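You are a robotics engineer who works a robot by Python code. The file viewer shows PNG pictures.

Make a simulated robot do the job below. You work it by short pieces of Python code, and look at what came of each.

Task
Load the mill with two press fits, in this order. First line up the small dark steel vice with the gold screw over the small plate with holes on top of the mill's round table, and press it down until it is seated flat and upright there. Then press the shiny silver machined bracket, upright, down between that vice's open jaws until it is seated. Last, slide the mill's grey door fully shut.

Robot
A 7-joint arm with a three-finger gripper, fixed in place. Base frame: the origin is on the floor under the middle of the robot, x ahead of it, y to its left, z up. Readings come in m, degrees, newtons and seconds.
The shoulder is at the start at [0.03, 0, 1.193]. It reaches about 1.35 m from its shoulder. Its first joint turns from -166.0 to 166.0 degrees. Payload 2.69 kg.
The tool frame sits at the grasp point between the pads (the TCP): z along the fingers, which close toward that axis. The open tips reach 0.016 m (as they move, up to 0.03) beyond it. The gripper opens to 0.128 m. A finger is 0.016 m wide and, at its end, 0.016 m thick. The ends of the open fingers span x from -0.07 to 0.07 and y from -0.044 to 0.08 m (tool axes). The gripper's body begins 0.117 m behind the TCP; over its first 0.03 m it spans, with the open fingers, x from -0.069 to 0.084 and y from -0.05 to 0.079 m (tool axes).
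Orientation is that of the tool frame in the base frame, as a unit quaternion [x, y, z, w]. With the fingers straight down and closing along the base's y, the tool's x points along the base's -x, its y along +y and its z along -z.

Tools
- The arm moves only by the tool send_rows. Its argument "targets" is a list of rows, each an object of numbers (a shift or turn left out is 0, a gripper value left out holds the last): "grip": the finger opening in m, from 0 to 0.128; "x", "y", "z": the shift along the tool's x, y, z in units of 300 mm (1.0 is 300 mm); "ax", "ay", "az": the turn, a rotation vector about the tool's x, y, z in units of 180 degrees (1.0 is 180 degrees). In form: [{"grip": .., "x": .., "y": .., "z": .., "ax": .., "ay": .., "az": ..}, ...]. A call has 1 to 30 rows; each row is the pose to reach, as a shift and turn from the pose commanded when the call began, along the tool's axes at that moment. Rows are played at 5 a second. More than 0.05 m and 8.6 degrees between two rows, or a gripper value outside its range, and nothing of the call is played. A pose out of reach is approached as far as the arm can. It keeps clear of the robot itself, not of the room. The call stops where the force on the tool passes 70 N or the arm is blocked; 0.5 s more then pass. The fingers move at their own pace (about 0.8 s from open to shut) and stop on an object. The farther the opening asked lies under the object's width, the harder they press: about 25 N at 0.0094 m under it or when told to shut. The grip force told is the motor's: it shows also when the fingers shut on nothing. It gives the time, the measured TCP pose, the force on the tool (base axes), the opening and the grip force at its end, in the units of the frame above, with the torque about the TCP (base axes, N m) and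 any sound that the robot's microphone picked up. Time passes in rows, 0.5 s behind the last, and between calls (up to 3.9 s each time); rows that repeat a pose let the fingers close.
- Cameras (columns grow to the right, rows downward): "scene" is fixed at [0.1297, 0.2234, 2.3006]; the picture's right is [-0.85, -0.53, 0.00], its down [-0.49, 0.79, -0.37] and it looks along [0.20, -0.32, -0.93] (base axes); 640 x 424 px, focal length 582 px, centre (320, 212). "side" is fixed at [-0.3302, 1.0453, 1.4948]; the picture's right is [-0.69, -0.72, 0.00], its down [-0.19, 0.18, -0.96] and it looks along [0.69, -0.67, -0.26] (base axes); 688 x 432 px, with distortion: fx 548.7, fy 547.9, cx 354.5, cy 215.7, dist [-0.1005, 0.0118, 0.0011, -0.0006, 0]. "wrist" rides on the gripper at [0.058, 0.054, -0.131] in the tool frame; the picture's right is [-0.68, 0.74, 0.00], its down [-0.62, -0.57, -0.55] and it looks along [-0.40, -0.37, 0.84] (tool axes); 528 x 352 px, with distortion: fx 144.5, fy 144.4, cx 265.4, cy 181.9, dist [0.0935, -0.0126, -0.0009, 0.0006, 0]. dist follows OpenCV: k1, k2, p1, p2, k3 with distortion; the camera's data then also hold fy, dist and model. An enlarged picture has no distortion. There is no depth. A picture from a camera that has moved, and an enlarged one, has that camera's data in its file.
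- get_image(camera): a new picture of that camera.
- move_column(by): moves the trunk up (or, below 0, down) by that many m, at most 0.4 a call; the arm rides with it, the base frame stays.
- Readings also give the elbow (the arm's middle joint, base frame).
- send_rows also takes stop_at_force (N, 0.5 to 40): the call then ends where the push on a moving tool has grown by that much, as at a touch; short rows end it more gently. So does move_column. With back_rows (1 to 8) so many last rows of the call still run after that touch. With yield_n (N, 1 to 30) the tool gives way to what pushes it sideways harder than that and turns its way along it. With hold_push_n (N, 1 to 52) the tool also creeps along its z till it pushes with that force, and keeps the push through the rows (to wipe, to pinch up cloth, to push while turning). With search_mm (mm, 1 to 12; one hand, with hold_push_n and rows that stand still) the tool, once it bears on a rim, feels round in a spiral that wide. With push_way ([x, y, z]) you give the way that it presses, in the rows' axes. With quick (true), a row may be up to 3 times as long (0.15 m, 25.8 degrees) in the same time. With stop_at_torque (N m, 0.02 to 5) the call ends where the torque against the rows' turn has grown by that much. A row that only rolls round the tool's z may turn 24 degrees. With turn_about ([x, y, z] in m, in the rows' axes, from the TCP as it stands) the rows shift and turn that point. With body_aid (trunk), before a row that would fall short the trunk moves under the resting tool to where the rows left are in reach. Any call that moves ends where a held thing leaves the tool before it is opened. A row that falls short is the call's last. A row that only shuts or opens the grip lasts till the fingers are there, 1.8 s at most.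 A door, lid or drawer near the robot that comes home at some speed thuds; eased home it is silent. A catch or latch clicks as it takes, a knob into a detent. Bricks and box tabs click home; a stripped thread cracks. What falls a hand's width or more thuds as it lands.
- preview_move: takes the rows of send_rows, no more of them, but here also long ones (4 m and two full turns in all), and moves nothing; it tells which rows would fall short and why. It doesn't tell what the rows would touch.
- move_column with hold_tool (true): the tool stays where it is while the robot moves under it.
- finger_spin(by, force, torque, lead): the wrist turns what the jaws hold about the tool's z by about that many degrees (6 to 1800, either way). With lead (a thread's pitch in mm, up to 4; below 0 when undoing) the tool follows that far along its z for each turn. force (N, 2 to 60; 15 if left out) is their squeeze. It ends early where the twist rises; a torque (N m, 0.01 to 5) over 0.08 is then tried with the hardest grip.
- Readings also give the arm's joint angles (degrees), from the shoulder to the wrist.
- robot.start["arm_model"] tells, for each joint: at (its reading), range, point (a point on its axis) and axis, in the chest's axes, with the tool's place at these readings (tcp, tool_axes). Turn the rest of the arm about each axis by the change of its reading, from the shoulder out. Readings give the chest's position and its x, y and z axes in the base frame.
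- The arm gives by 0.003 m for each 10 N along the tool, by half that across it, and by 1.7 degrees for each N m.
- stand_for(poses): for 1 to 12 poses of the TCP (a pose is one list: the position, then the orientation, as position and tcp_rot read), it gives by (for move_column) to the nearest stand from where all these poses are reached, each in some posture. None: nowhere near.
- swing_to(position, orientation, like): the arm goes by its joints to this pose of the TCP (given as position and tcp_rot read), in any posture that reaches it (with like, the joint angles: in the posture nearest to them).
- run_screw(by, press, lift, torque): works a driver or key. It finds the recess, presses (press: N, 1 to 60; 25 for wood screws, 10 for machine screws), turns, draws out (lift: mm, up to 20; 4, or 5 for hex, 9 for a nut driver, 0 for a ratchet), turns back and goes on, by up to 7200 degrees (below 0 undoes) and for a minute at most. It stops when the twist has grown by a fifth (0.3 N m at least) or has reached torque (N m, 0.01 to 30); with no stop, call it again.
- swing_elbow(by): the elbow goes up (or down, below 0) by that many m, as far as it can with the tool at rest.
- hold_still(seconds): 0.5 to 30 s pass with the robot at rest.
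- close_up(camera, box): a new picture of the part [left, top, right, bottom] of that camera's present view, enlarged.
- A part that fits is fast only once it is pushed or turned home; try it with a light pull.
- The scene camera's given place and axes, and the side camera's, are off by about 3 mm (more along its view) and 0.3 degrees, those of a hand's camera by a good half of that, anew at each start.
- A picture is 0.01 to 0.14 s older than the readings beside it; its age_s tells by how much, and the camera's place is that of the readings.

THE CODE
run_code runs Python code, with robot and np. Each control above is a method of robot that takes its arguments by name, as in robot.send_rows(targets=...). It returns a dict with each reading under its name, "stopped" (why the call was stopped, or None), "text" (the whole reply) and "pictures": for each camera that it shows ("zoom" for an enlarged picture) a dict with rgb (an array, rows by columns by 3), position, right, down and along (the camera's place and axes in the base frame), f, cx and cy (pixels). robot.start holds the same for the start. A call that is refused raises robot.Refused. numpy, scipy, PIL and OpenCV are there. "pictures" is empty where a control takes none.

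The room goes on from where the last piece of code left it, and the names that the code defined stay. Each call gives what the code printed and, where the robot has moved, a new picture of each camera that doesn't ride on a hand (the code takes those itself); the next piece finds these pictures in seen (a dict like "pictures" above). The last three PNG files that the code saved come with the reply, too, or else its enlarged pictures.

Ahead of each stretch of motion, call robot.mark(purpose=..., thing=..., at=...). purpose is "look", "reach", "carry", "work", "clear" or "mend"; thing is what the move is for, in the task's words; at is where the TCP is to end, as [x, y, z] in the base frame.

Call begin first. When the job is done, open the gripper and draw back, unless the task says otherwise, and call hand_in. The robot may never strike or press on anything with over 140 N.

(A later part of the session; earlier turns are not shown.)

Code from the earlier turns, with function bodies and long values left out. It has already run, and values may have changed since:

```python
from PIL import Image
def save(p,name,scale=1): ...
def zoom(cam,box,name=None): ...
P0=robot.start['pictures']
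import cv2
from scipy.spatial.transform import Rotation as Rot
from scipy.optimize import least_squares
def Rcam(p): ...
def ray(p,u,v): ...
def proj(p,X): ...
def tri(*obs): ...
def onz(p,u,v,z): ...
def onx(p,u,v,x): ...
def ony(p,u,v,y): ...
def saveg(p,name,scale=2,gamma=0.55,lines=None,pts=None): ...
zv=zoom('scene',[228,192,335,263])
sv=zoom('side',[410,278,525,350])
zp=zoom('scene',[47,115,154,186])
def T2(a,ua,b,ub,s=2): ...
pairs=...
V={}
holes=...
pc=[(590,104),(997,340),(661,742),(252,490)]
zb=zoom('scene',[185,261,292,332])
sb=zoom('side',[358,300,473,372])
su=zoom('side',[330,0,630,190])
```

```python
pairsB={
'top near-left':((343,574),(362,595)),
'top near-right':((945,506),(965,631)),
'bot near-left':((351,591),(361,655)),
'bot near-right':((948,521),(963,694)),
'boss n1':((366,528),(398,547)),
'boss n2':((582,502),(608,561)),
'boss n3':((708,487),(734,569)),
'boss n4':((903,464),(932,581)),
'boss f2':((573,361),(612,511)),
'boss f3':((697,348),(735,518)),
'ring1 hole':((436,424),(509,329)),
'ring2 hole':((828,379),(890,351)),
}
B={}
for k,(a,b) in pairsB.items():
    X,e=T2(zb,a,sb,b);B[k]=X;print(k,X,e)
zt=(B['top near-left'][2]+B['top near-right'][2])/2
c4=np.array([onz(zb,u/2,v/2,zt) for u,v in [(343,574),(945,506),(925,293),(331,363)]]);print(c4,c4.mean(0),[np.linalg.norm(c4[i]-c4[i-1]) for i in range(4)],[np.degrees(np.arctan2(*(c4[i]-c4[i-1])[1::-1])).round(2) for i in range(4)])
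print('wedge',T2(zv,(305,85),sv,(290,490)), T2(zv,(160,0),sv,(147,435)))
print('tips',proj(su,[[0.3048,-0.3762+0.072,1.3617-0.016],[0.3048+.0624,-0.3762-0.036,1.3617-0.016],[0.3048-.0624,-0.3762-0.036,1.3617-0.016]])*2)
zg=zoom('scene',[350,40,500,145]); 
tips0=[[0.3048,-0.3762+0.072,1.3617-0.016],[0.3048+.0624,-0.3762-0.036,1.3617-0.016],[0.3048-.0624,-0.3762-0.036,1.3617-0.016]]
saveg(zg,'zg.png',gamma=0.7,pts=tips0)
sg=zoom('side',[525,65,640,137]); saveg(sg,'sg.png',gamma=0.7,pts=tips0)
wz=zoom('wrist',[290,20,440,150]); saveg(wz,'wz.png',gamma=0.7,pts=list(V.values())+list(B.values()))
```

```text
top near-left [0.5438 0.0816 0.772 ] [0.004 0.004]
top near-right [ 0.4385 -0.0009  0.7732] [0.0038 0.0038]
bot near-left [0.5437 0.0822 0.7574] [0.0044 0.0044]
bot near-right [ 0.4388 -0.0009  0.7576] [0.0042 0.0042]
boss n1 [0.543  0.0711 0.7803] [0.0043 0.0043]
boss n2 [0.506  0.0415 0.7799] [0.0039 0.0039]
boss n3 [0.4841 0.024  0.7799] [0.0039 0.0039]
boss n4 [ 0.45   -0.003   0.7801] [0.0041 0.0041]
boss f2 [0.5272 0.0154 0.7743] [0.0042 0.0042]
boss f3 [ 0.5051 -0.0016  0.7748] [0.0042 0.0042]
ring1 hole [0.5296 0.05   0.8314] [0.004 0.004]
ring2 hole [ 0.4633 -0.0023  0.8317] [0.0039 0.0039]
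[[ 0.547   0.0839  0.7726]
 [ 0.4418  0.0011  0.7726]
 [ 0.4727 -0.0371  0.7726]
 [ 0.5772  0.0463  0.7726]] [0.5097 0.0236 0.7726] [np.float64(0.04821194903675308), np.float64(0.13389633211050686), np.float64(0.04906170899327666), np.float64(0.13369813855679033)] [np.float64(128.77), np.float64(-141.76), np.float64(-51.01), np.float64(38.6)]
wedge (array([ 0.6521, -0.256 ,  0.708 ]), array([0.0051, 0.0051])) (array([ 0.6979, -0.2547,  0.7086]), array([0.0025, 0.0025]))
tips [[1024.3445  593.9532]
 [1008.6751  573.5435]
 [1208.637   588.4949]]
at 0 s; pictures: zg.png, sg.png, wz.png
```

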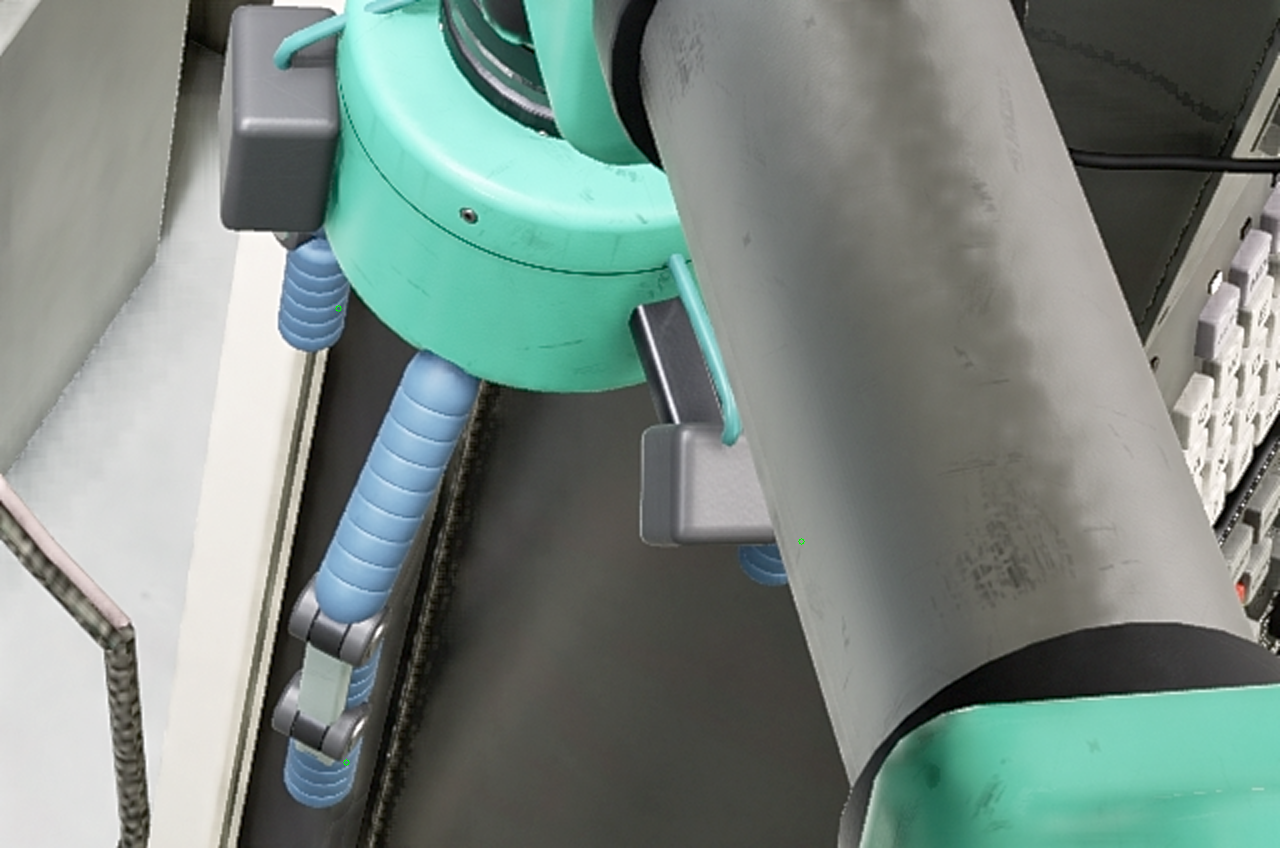

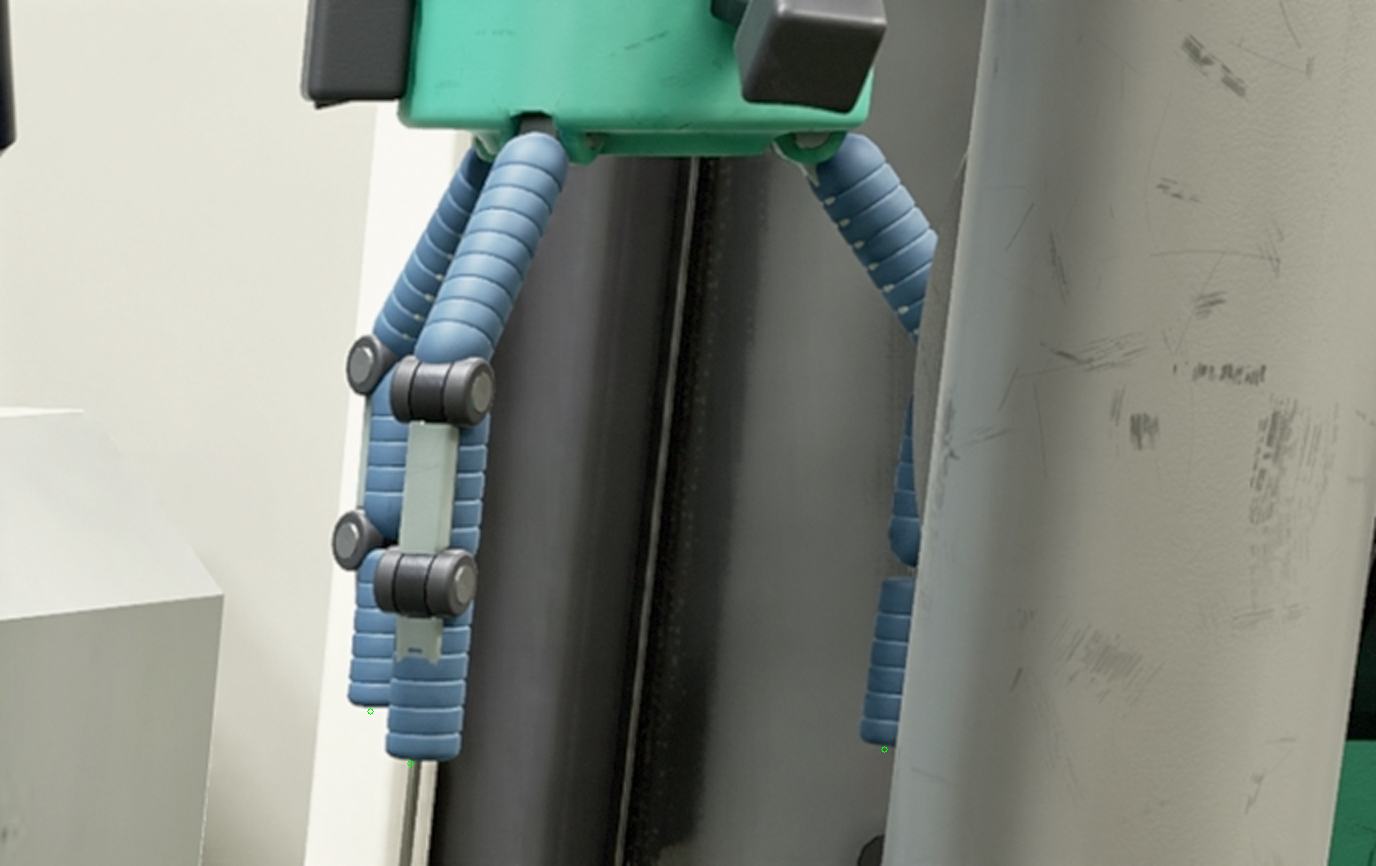

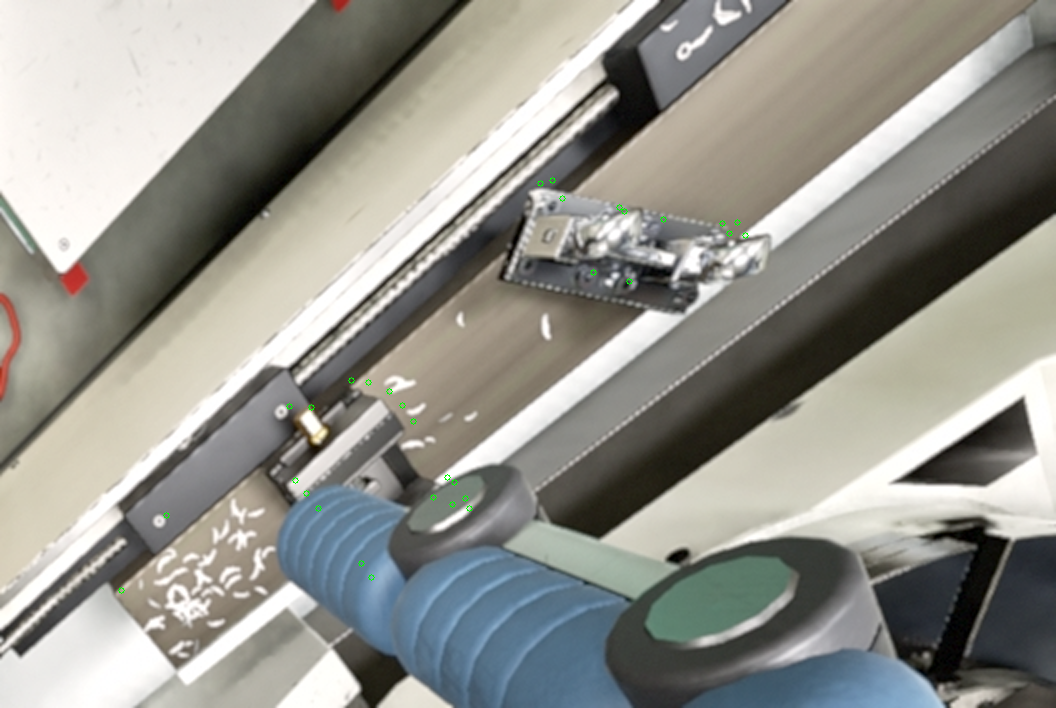

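```python
SC,SD,W0=P0['scene'],P0['side'],P0['wrist']
print('cable kink',tri((SC,361,119),(SD,537,238)))
print('cable low',tri((SC,356,172),(SD,533,290)))
print('white block',tri((SC,305,48),(SD,496,203)))
for y in (-0.4,-0.45,-0.5,-0.55): print('lamp',ony(SD,517,72,y),'cable top scene',ony(SC,315,0,y),'cable clip',ony(SD,505,135,y))
print('jamb foot',tri((SC,364,180),(W0,263,137)))
for x in (0.28,0.3,0.32,0.34,0.36,0.38):
    print(x,'door edge',onx(SD,368,200,x),'handle low',onx(SD,338,352,x),'handle top',onx(SD,334,0,x),'header',onx(SC,0,150,x),onx(SC,140,0,x))
print('pole foot ray',[onz(SD,589,368,z) for z in (0.95,1.0,1.05)])
print('sill outer edge',[onz(SC,u,v,0.76) for u,v in ((364,181),(206,424))])
zl=zoom('scene',[0,250,260,424]); saveg(zl,'zl.png',gamma=0.8)
zu=zoom('scene',[0,0,260,172]); saveg(zu,'zu.png',gamma=0.5)
wz2=zoom('wrist',[330,100,528,352]); saveg(wz2,'wz2.png',gamma=0.8)
```

```text
cable kink (array([ 0.4537, -0.515 ,  0.971 ]), array([0.0042, 0.0042]))
cable low (array([ 0.4141, -0.44  ,  0.8268]), array([0.0054, 0.0054]))
white block (array([ 0.666 , -0.5916,  1.0357]), array([0.0111, 0.0111]))
lamp [ 0.4956 -0.4     1.4853] cable top scene [ 0.5248 -0.4     1.4788] cable clip [ 0.5224 -0.4     1.3014]
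lamp [ 0.5241 -0.45    1.4849] cable top scene [ 0.5565 -0.45    1.4129] cable clip [ 0.5518 -0.45    1.2948]
lamp [ 0.5527 -0.5     1.4846] cable top scene [ 0.5882 -0.5     1.347 ] cable clip [ 0.5813 -0.5     1.2881]
lamp [ 0.5813 -0.55    1.4843] cable top scene [ 0.6199 -0.55    1.281 ] cable clip [ 0.6108 -0.55    1.2814]
jamb foot (array([ 0.411 , -0.4909,  0.6834]), array([0.0014, 0.0014]))
0.28 door edge [0.28   0.4249 1.2836] handle low [0.28   0.4939 1.0329] handle top [0.28   0.4959 1.5889] header [0.28   0.1996 2.1141] [0.28   0.1188 2.1136]
0.3 door edge [0.3    0.4045 1.2767] handle low [0.3    0.4759 1.0178] handle top [0.3    0.4779 1.592 ] header [0.3    0.1964 2.0892] [0.3    0.1049 2.0887]
0.32 door edge [0.32   0.3842 1.2697] handle low [0.32   0.4578 1.0027] handle top [0.32   0.4599 1.595 ] header [0.32   0.1932 2.0644] [0.32   0.091  2.0638]
0.34 door edge [0.34   0.3639 1.2628] handle low [0.34   0.4397 0.9875] handle top [0.34   0.4419 1.5981] header [0.34   0.1901 2.0396] [0.34   0.077  2.0389]
0.36 door edge [0.36   0.3435 1.2559] handle low [0.36   0.4217 0.9724] handle top [0.36   0.4239 1.6012] header [0.36   0.1869 2.0148] [0.36   0.0631 2.014 ]
0.38 door edge [0.38   0.3232 1.249 ] handle low [0.38   0.4036 0.9572] handle top [0.38   0.4059 1.6043] header [0.38   0.1837 1.9899] [0.38   0.0492 1.9892]
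pole foot ray [array([0.0078, 0.1011, 0.95  ]), array([-0.0233,  0.1877,  1.    ]), array([-0.0543,  0.2744,  1.05  ])]
sill outer edge [array([ 0.3974, -0.4545,  0.76  ]), array([0.3982, 0.3281, 0.76  ])]
at 0 s; pictures: zl.png, zu.png, wz2.png
```

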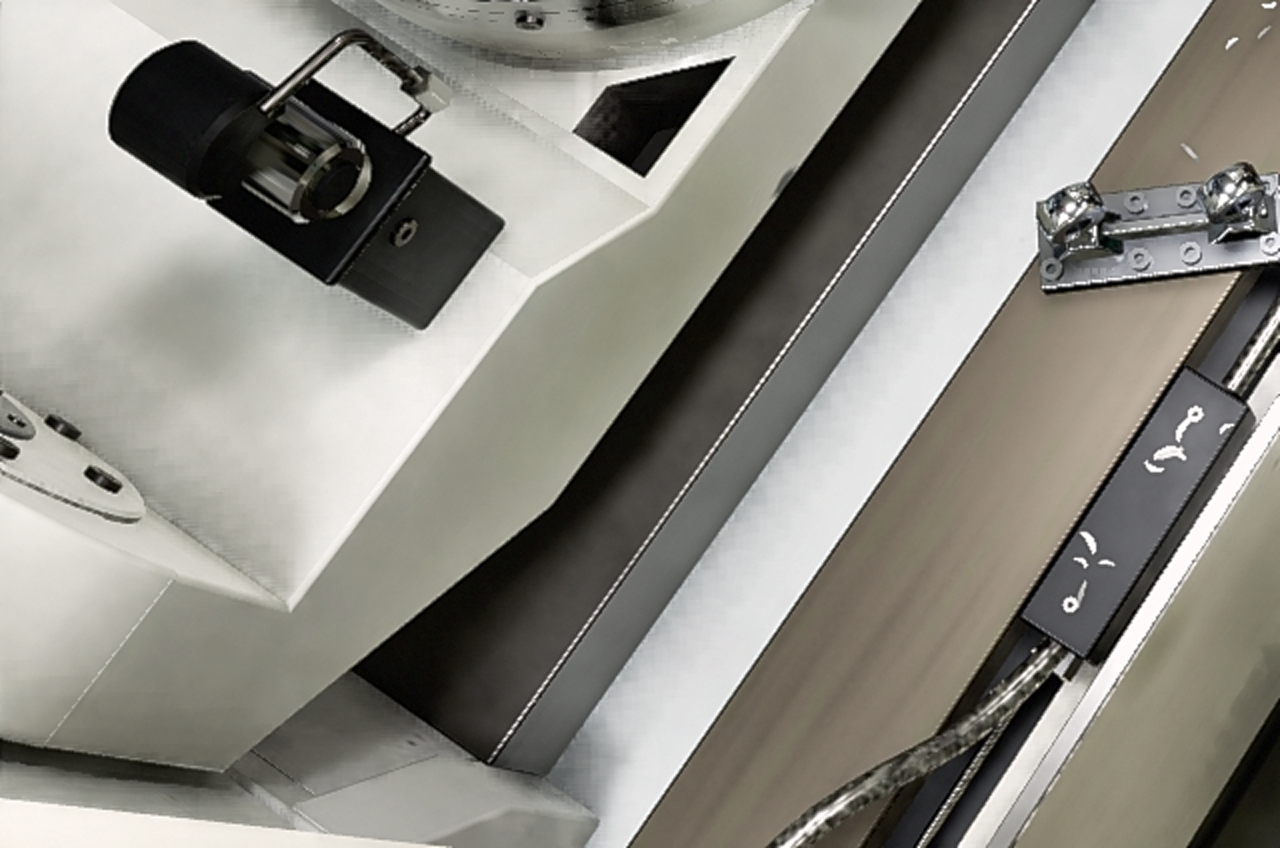

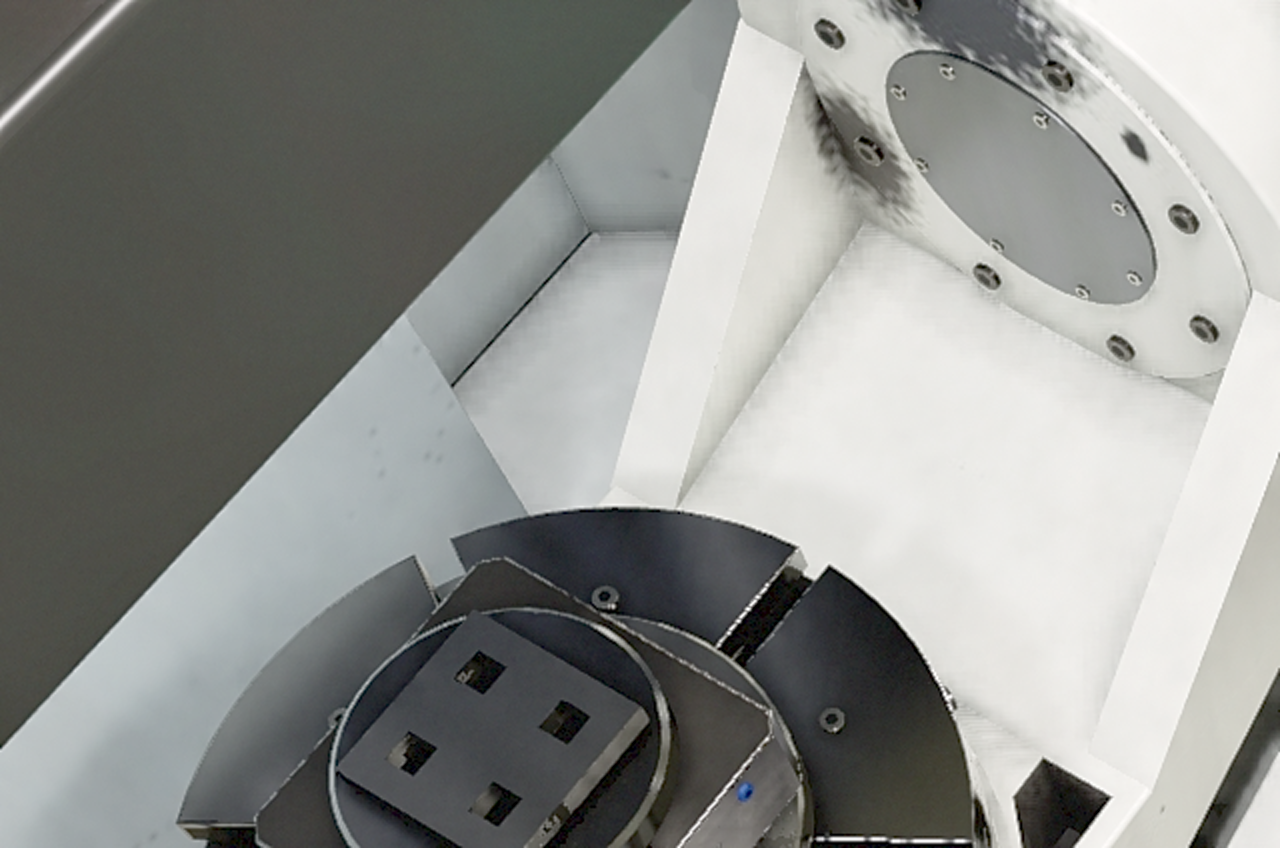

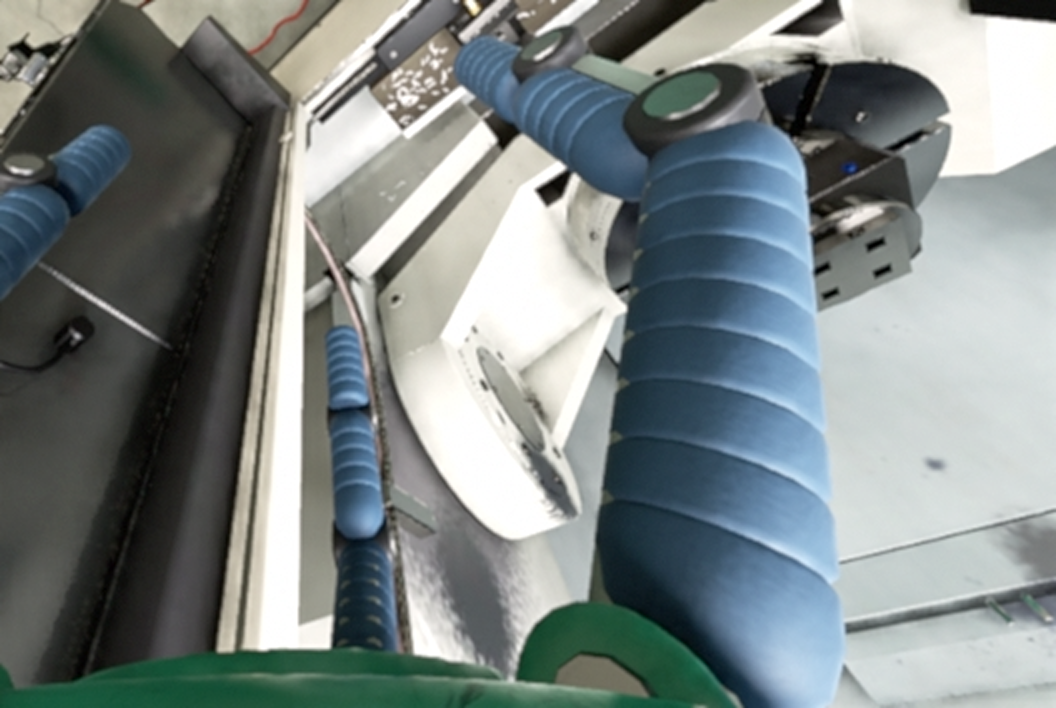

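```python
from scipy.spatial.transform import Slerp
from scipy.interpolate import CubicSpline, PchipInterpolator
R0=Rot.from_quat([0,1,0,0])
def Rz(a): return Rot.from_euler('z',a,degrees=True)
def Ry(a): return Rot.from_euler('y',a,degrees=True)
def Rx(a): return Rot.from_euler('x',a,degrees=True)
last=robot.start
cmd=[np.array(last['position'],float),Rot.from_quat(last['tcp_rot'])]
Rt0=Rot.from_quat(last['tcp_rot'])
camT=Rt0.inv().apply(np.array(W0['position'])-np.array(last['position'])); camR=Rcam(W0)@Rt0.as_matrix()
print(camT,camR)
def fakecam(p,R):
    d=dict(W0); M=camR@R.as_matrix().T
    d.update(position=np.array(p)+R.apply(camT),right=M[0],down=M[1],along=M[2]); return d
def torows(poses,grips=None):
    rows=[]
    for i,(p,R) in enumerate(poses):
        d=cmd[1].inv().apply(np.array(p)-cmd[0])/0.3; a=(cmd[1].inv()*R).as_rotvec()/np.pi
        r=dict(x=float(d[0]),y=float(d[1]),z=float(d[2]),ax=float(a[0]),ay=float(a[1]),az=float(a[2]))
        if grips is not None and grips[i] is not None: r['grip']=float(grips[i])
        rows.append(r)
    return rows
def path(wps,v=0.04,w=7.0,ramp=3):
    """smooth path from the commanded pose through waypoints [(p,R),..]"""
    P=np.array([cmd[0]]+[np.array(p,float) for p,_ in wps]); Rs=[cmd[1]]+[R for _,R in wps]
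    seg=[max(np.linalg.norm(P[i+1]-P[i])/v,np.degrees((Rs[i].inv()*Rs[i+1]).magnitude())/w,1e-3) for i in range(len(P)-1)]
    s=np.r_[0,np.cumsum(seg)]
    f=PchipInterpolator(s,P,axis=0); sl=Slerp(s,Rot.concatenate(Rs))
    ss=np.linspace(0,s[-1],400); PP=f(ss); RR=sl(ss)
    dl=np.maximum(np.linalg.norm(np.diff(PP,axis=0),axis=1)/v,np.degrees((RR[:-1].inv()*RR[1:]).magnitude())/w)+1e-9
    L=np.r_[0,np.cumsum(dl)]
    n=1
    while True:
        sp=np.array([min(1,(i+0.7)/ramp,(n-i-0.3)/ramp) for i in range(n)])
        if sp.sum()>=L[-1]: break
        n+=1
    t=np.clip(np.interp(np.cumsum(sp)/sp.sum()*L[-1],L,ss),0,s[-1])
    return [(f(x),sl(x)) for x in t]
LOG=[]
def show(r):
    print({k:r[k] for k in ('stopped','clock','position','tcp_rot','wrist_force','torque','finger_gap','gripper_force','joint angles','elbow','chest position') if k in r})
    ex=[k for k in r if k not in robot.start]
    if ex: print({k:r[k] for k in ex})
def send(poses,grips=None,**kw):
    global last
    r=robot.send_rows(targets=torows(poses,grips),**kw); last=r; LOG.append(r)
    if r['stopped'] or kw.get('hold_push_n') or kw.get('yield_n'): cmd[0]=np.array(r['position'],float);cmd[1]=Rot.from_quat(r['tcp_rot'])
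    else: cmd[0]=np.array(poses[-1][0],float);cmd[1]=poses[-1][1]
    show(r); return r
for yaw,tilt,p in ((4,25,(0.44,-0.17,1.32)),(8,28,(0.45,-0.19,1.32)),(10,30,(0.45,-0.21,1.32))):
    c=fakecam(p,Rz(yaw)*Ry(-tilt)*R0); print(c['position'],proj(c,[[0.92,-0.055,z] for z in (1.075,1.4,1.5,1.6,1.7)]).round(0).tolist())
W1=((0.45,-0.21,1.32),Rz(10)*Ry(-30)*R0)
ps=path([((0.36,-0.29,1.35),Rz(5)*Ry(-13)*R0),W1]); print(len(ps))
print(robot.preview_move(targets=torows(ps))['text'])
def pose(p,R): return list(map(float,p))+list(map(float,R.as_quat()))
print(robot.stand_for(poses=[pose((0.515,-0.2,0.795),Rz(3.5)*R0),pose((0.92,-0.07,1.10),R0),pose((0.92,-0.07,1.28),R0),pose((0.51,0.02,0.79),Rz(38)*R0)]))
```

```text
[ 0.0584  0.0547 -0.1307] [[-0.6788  0.7344  0.0006]
 [-0.6142 -0.567  -0.549 ]
 [-0.4028 -0.3729  0.8359]]
[ 0.3283 -0.123   1.4138] [[335.0, 163.0], [405.0, 243.0], [447.0, 289.0], [506.0, 356.0], [565.0, 434.0]]
[ 0.3306 -0.1515  1.408 ] [[327.0, 159.0], [392.0, 236.0], [428.0, 277.0], [478.0, 336.0], [541.0, 413.0]]
[ 0.3263 -0.1762  1.404 ] [[325.0, 156.0], [388.0, 230.0], [421.0, 268.0], [468.0, 321.0], [527.0, 392.0]]
9
every row is in reach
{'stopped': None, 'text': 'by: 0.2', 'by': 0.2, 'pictures': {}}
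at 0 s; pictures: scene, side
```

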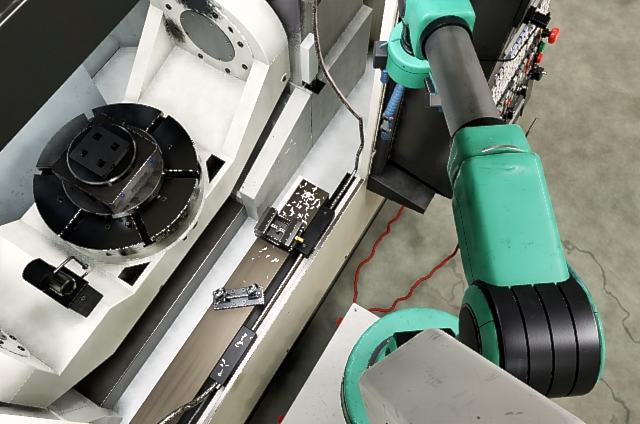

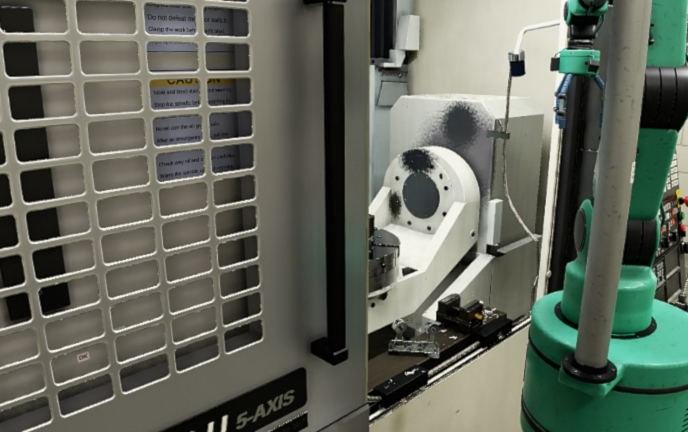

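```python
AM=robot.start['arm_model']
def fk(q,chest=(-0.0004,-0.0008,1.1936)):
    R=np.eye(3);t=np.zeros(3);pts=[]
    for i in range(7):
        a=np.array(AM['axis'][i]);a=a/np.linalg.norm(a);p=np.array(AM['point'][i])
        pts.append(R@p+t+chest)
        Ri=Rot.from_rotvec(a*np.radians(q[i]-AM['at'][i])).as_matrix()
        t=t+R@(p-Ri@p);R=R@Ri
    return R@np.array(AM['tcp'])+t+chest,Rot.from_matrix(R@np.array(AM['tool_axes']).T),np.array(pts)
lo,hi=np.array(AM['range']).T
def ik(p,R,q0,dz=0):
    ch=(-0.0004,-0.0008,1.1936+dz)
    def f(q):
        pp,RR,_=fk(q,ch);return np.r_[(pp-p)*1000,np.degrees((RR.inv()*R).as_rotvec())*5,(q-q0)*0.01]
    s=least_squares(f,np.clip(q0,lo+.01,hi-.01),bounds=(lo,hi));return s.x,np.linalg.norm(s.fun[:6]),fk(s.x,ch)[2]
q0=np.array(AM['at'])
for p,R in (((0.515,-0.2,0.795),Rz(3.5)*R0),((0.92,-0.07,1.10),R0),((0.92,-0.07,1.15),R0),((0.92,-0.07,1.2),R0),((0.92,-0.07,1.24),R0),((0.92,-0.07,1.28),R0),((0.51,0.02,0.79),Rz(38)*R0)):
    q,e,pts=ik(np.array(p),R,q0)
    print(p,robot.stand_for(poses=[pose(p,R)])['by'],q.round(0),round(e,2),pts[3])
    print('   ',robot.preview_move(targets=torows([(p,R)]))['text'])
```

```text
(0.515, -0.2, 0.795) 0.0 [ 22.  14.  49. 100.  -0.  17. -26.] 0.0 [ 0.3359 -0.1265  1.5477]
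    every row is in reach
(0.92, -0.07, 1.1) 0.1 [ 4. 38. 13. 63. -0. 66. -4.] 0.0 [ 0.4397 -0.0327  1.5499]
    every row is in reach
(0.92, -0.07, 1.15) 0.2 [ 4. 37. 12. 62. -0. 70. -4.] 0.0 [ 0.4287 -0.0318  1.5646]
    every row is in reach
(0.92, -0.07, 1.2) 0.2 [ 4. 36. 10. 60.  0. 74. -4.] 0.0 [ 0.4198 -0.0312  1.5763]
    every row is in reach
(0.92, -0.07, 1.24) 0.2 [ 4. 36.  8. 58.  0. 78. -4.] 0.0 [ 0.4146 -0.0308  1.5833]
    every row is in reach
(0.92, -0.07, 1.28) 0.2 [ 4. 36.  6. 55.  0. 82. -4.] 0.0 [ 0.4115 -0.0305  1.5881]
    every row is in reach
(0.51, 0.02, 0.79) 0.0 [ -2.  10.  53. 103.  -0.  14. -36.] 0.0 [0.3421 0.0127 1.5524]
    every row is in reach
at 0 s; pictures: scene, side
```

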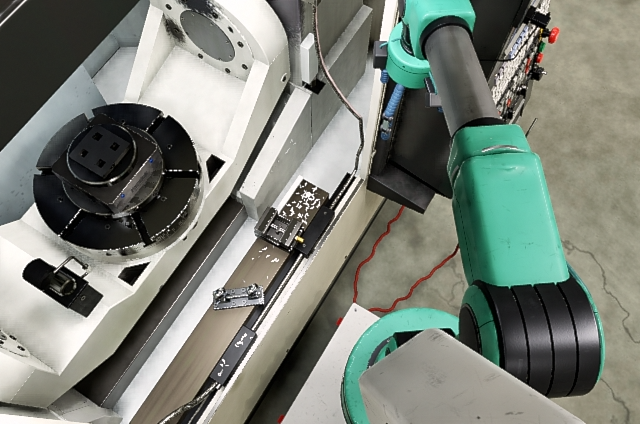

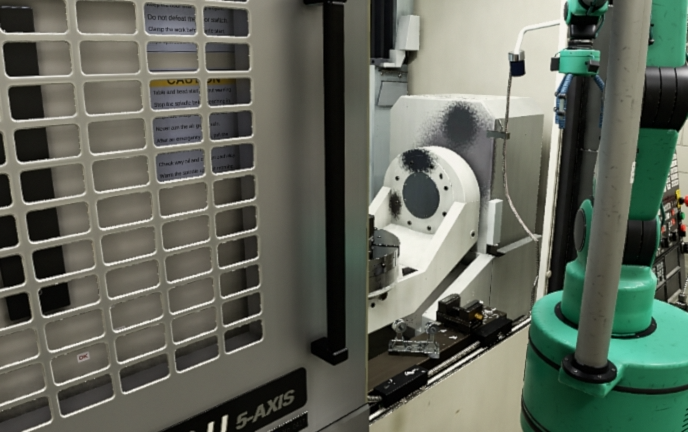

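```python
res=[]
def free(u,v):
    return (u>450+max(0,v-200)*0.14 and u<526 and v<350) or (300<u<365 and 170<v<312)
for p in ((0.44,-0.2,1.34),(0.44,-0.25,1.34)):
  for rx in range(-30,31,3):
    for ry in range(-45,1,3):
      for rz in range(-30,41,3):
        D=Rot.from_rotvec(np.radians([rx,ry,rz]));c=fakecam(p,D*R0)
        uv=proj(c,[[0.92,-0.055,z] for z in (1.42,1.5,1.62)])
        if all(free(*x) for x in uv): res.append((np.linalg.norm([rx,ry,rz]),p,(rx,ry,rz),uv.round(0).tolist()))
res.sort();
for r in res[:12]:print(r)
```

```text
(np.float64(40.24922359499622), (0.44, -0.25, 1.34), (-18, -36, 0), [[454.0, 209.0], [476.0, 245.0], [517.0, 311.0]])
(np.float64(40.69397989875161), (0.44, -0.2, 1.34), (-18, -36, -6), [[451.0, 204.0], [475.0, 240.0], [519.0, 306.0]])
(np.float64(40.91454509095757), (0.44, -0.25, 1.34), (-24, -33, 3), [[456.0, 231.0], [473.0, 269.0], [504.0, 340.0]])
(np.float64(41.677331968349414), (0.44, -0.25, 1.34), (-21, -36, 0), [[459.0, 213.0], [479.0, 249.0], [515.0, 316.0]])
(np.float64(41.892720131306824), (0.44, -0.25, 1.34), (-15, -39, -3), [[454.0, 192.0], [478.0, 225.0], [523.0, 286.0]])
(np.float64(42.1070065428546), (0.44, -0.2, 1.34), (-21, -36, -6), [[456.0, 207.0], [477.0, 244.0], [517.0, 311.0]])
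(np.float64(42.638011210655684), (0.44, -0.25, 1.34), (-27, -33, 0), [[478.0, 232.0], [496.0, 273.0], [526.0, 347.0]])
(np.float64(42.74342054632502), (0.44, -0.25, 1.34), (-27, -33, 3), [[460.0, 235.0], [475.0, 274.0], [501.0, 344.0]])
(np.float64(42.74342054632502), (0.44, -0.2, 1.34), (-27, -33, -3), [[457.0, 228.0], [473.0, 267.0], [502.0, 337.0]])
(np.float64(43.05810028322197), (0.44, -0.25, 1.34), (-18, -39, -3), [[460.0, 195.0], [482.0, 229.0], [523.0, 292.0]])
(np.float64(43.266615305567875), (0.44, -0.25, 1.34), (-24, -36, 0), [[463.0, 216.0], [481.0, 254.0], [513.0, 321.0]])
(np.float64(43.68065933568311), (0.44, -0.2, 1.34), (-24, -36, -6), [[460.0, 210.0], [480.0, 248.0], [514.0, 315.0]])
at 0 s; pictures: none, as the robot has not moved
```

```python
D1=Rot.from_rotvec(np.radians([-21,-35,0]))
W1=((0.51,-0.25,1.32),D1*R0)
c=fakecam(*W1); print(c['position'],proj(c,[[0.92,-0.055,z] for z in (1.075,1.4,1.5,1.6,1.7)]).round(0).tolist())
ps=path([((0.38,-0.295,1.355),Rot.from_rotvec(D1.as_rotvec()*0.45)*R0),W1]); print(len(ps))
pv=robot.preview_move(targets=torows(ps))['text'];print(pv)
if 'every row' in pv:
    robot.mark(purpose='look',thing="headroom over the mill's round table, on the way to the vice",at=list(W1[0]))
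    r=send(ps)
    print(r['text']); print(r['pictures'].keys())
    w1=robot.get_image(camera='wrist')['pictures']['wrist']; saveg(w1,'w1.png',gamma=0.8,pts=[[0.92,-0.055,z] for z in (1.075,1.4,1.5,1.6)])
    st1=r
```

```text
[ 0.3947 -0.1611  1.3678] [[407.0, 93.0], [473.0, 217.0], [506.0, 275.0], [545.0, 345.0], [572.0, 419.0]]
9
every row is in reach
{'stopped': None, 'clock': 2.3, 'position': [0.51, -0.2498, 1.3218], 'tcp_rot': [0.001, 0.938, -0.179, 0.296], 'wrist_force': [-0.3, -1.0, -0.2], 'torque': [0.01, -0.01, 0.02], 'finger_gap': 0.1281, 'gripper_force': 0.0, 'joint angles': [25.5, -30.6, 25.6, 120.1, -8.8, 24.8, -18.8], 'elbow': [-0.078, 0.0523, 1.7093], 'chest position': [-0.0004, -0.0008, 1.1936]}
{"joints allow a turn about the tool's z of": [190.0, -150.0]}
clock: 2.3
position: [0.51, -0.2498, 1.3218]
tcp_rot: [0.001, 0.938, -0.179, 0.296]
wrist_force: [-0.3, -1.0, -0.2]
torque: [0.01, -0.01, 0.02]
finger_gap: 0.1281
gripper_force: 0.0
joint angles: [25.5, -30.6, 25.6, 120.1, -8.8, 24.8, -18.8]
elbow: [-0.078, 0.0523, 1.7093]
joints allow a turn about the tool's z of: [190.0, -150.0]
trunk travel left (down, up): [-0.14, 0.21]
chest position: [-0.0004, -0.0008, 1.1936]
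chest axes: [[1.0, -0.0001, 0.0], [0.0001, 1.0, 0.0], [0.0, 0.0, 1.0]]
dict_keys([])
at 2 s; pictures: scene, side, w1.png
```

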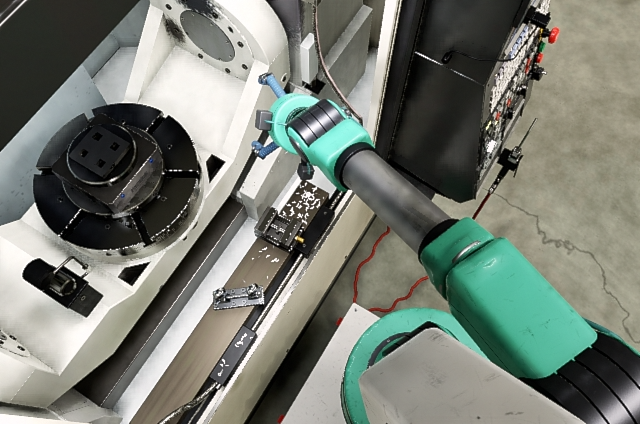

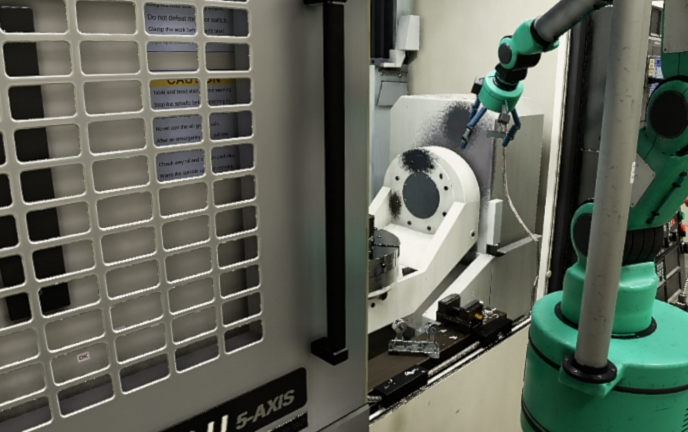

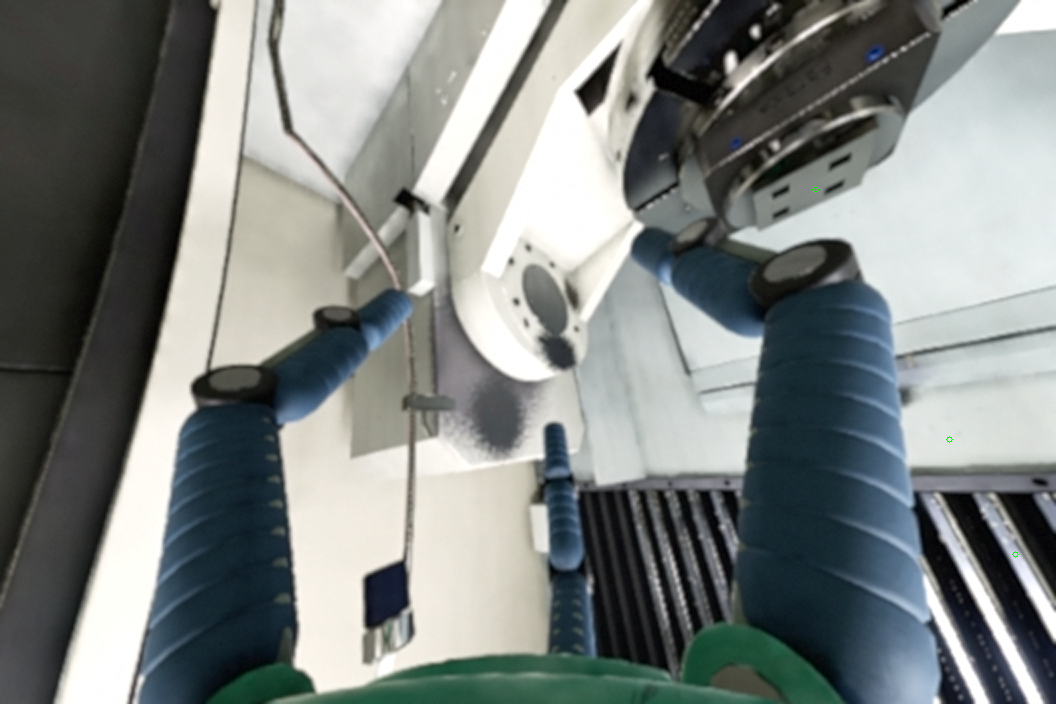

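```python
def tipsof(r,Rr=0.072,zt=0.016):
    R=Rot.from_quat(r['tcp_rot']);return np.array(r['position'])+R.apply([[0,Rr,zt],[-.866*Rr,-.5*Rr,zt],[.866*Rr,-.5*Rr,zt]])
w1p=zoom('wrist',[340,10,490,125]); saveg(w1p,'w1p.png',gamma=0.7)
zg1=zoom('scene',[205,65,355,165]); saveg(zg1,'zg1.png',gamma=0.7,pts=tipsof(st1))
sg1=zoom('side',[425,70,555,155]); saveg(sg1,'sg1.png',gamma=0.7,pts=tipsof(st1))
w1t=zoom('wrist',[215,105,335,190])
```

```text
at 2 s; pictures: w1p.png, zg1.png, sg1.png
```

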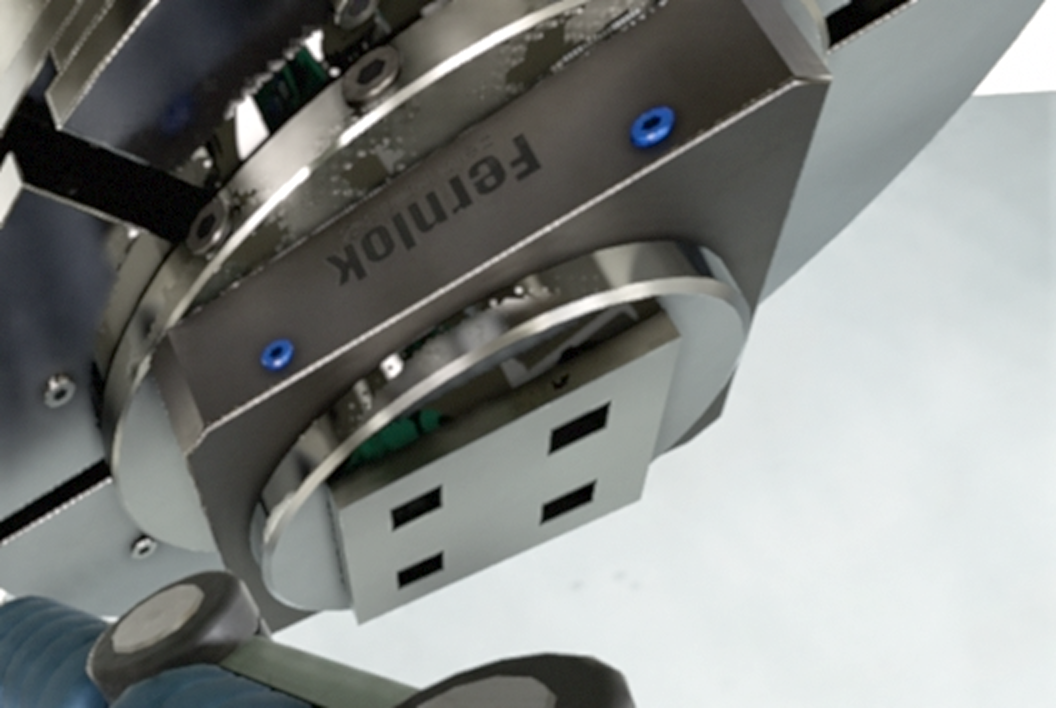

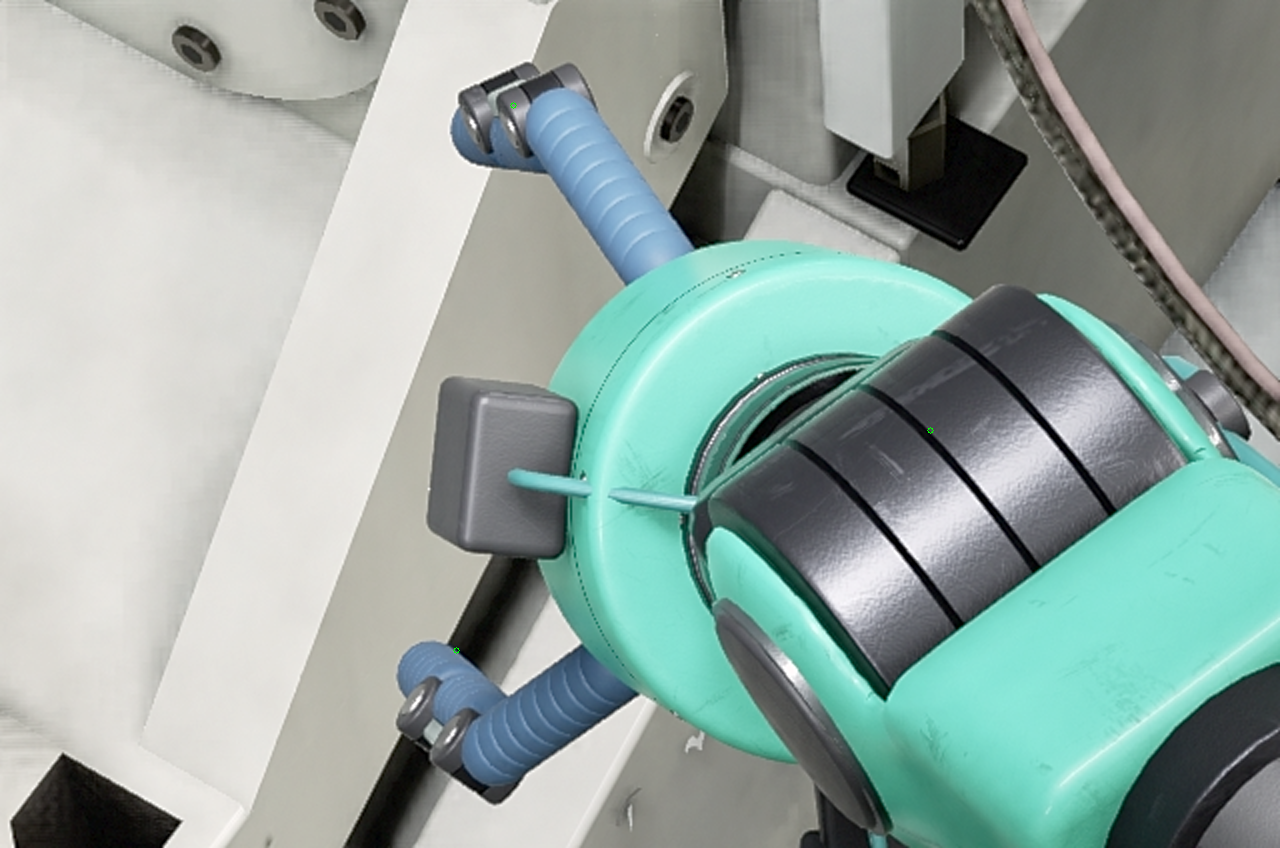

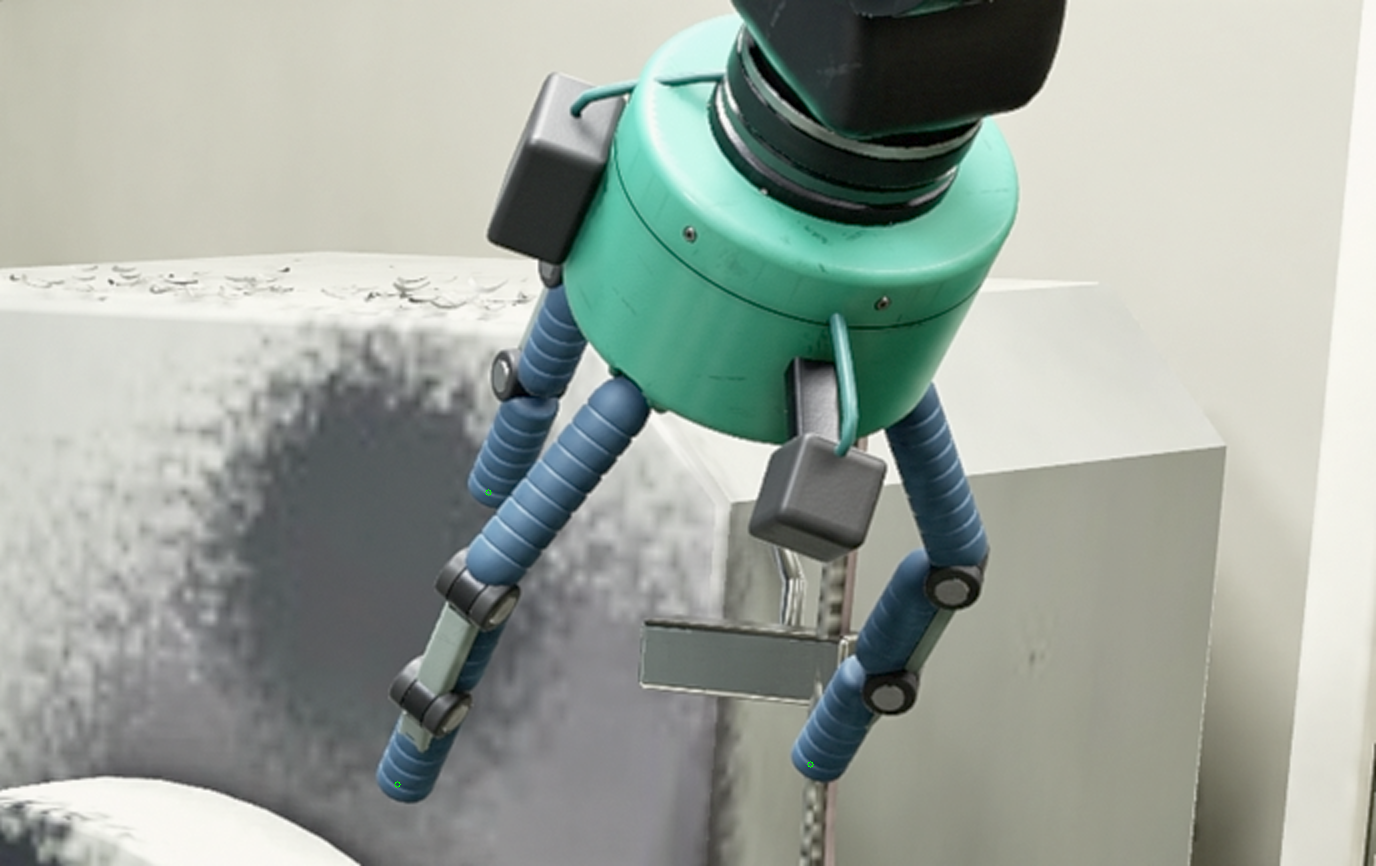

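```python
saveg(w1t,'w1t.png',gamma=1)
zt1=zoom('scene',[150,0,300,100]); saveg(zt1,'zt1.png',gamma=1)
st1z=zoom('side',[350,150,500,245]); saveg(st1z,'st1.png',gamma=0.8)
```

```text
at 2 s; pictures: w1t.png, zt1.png, st1.png
```

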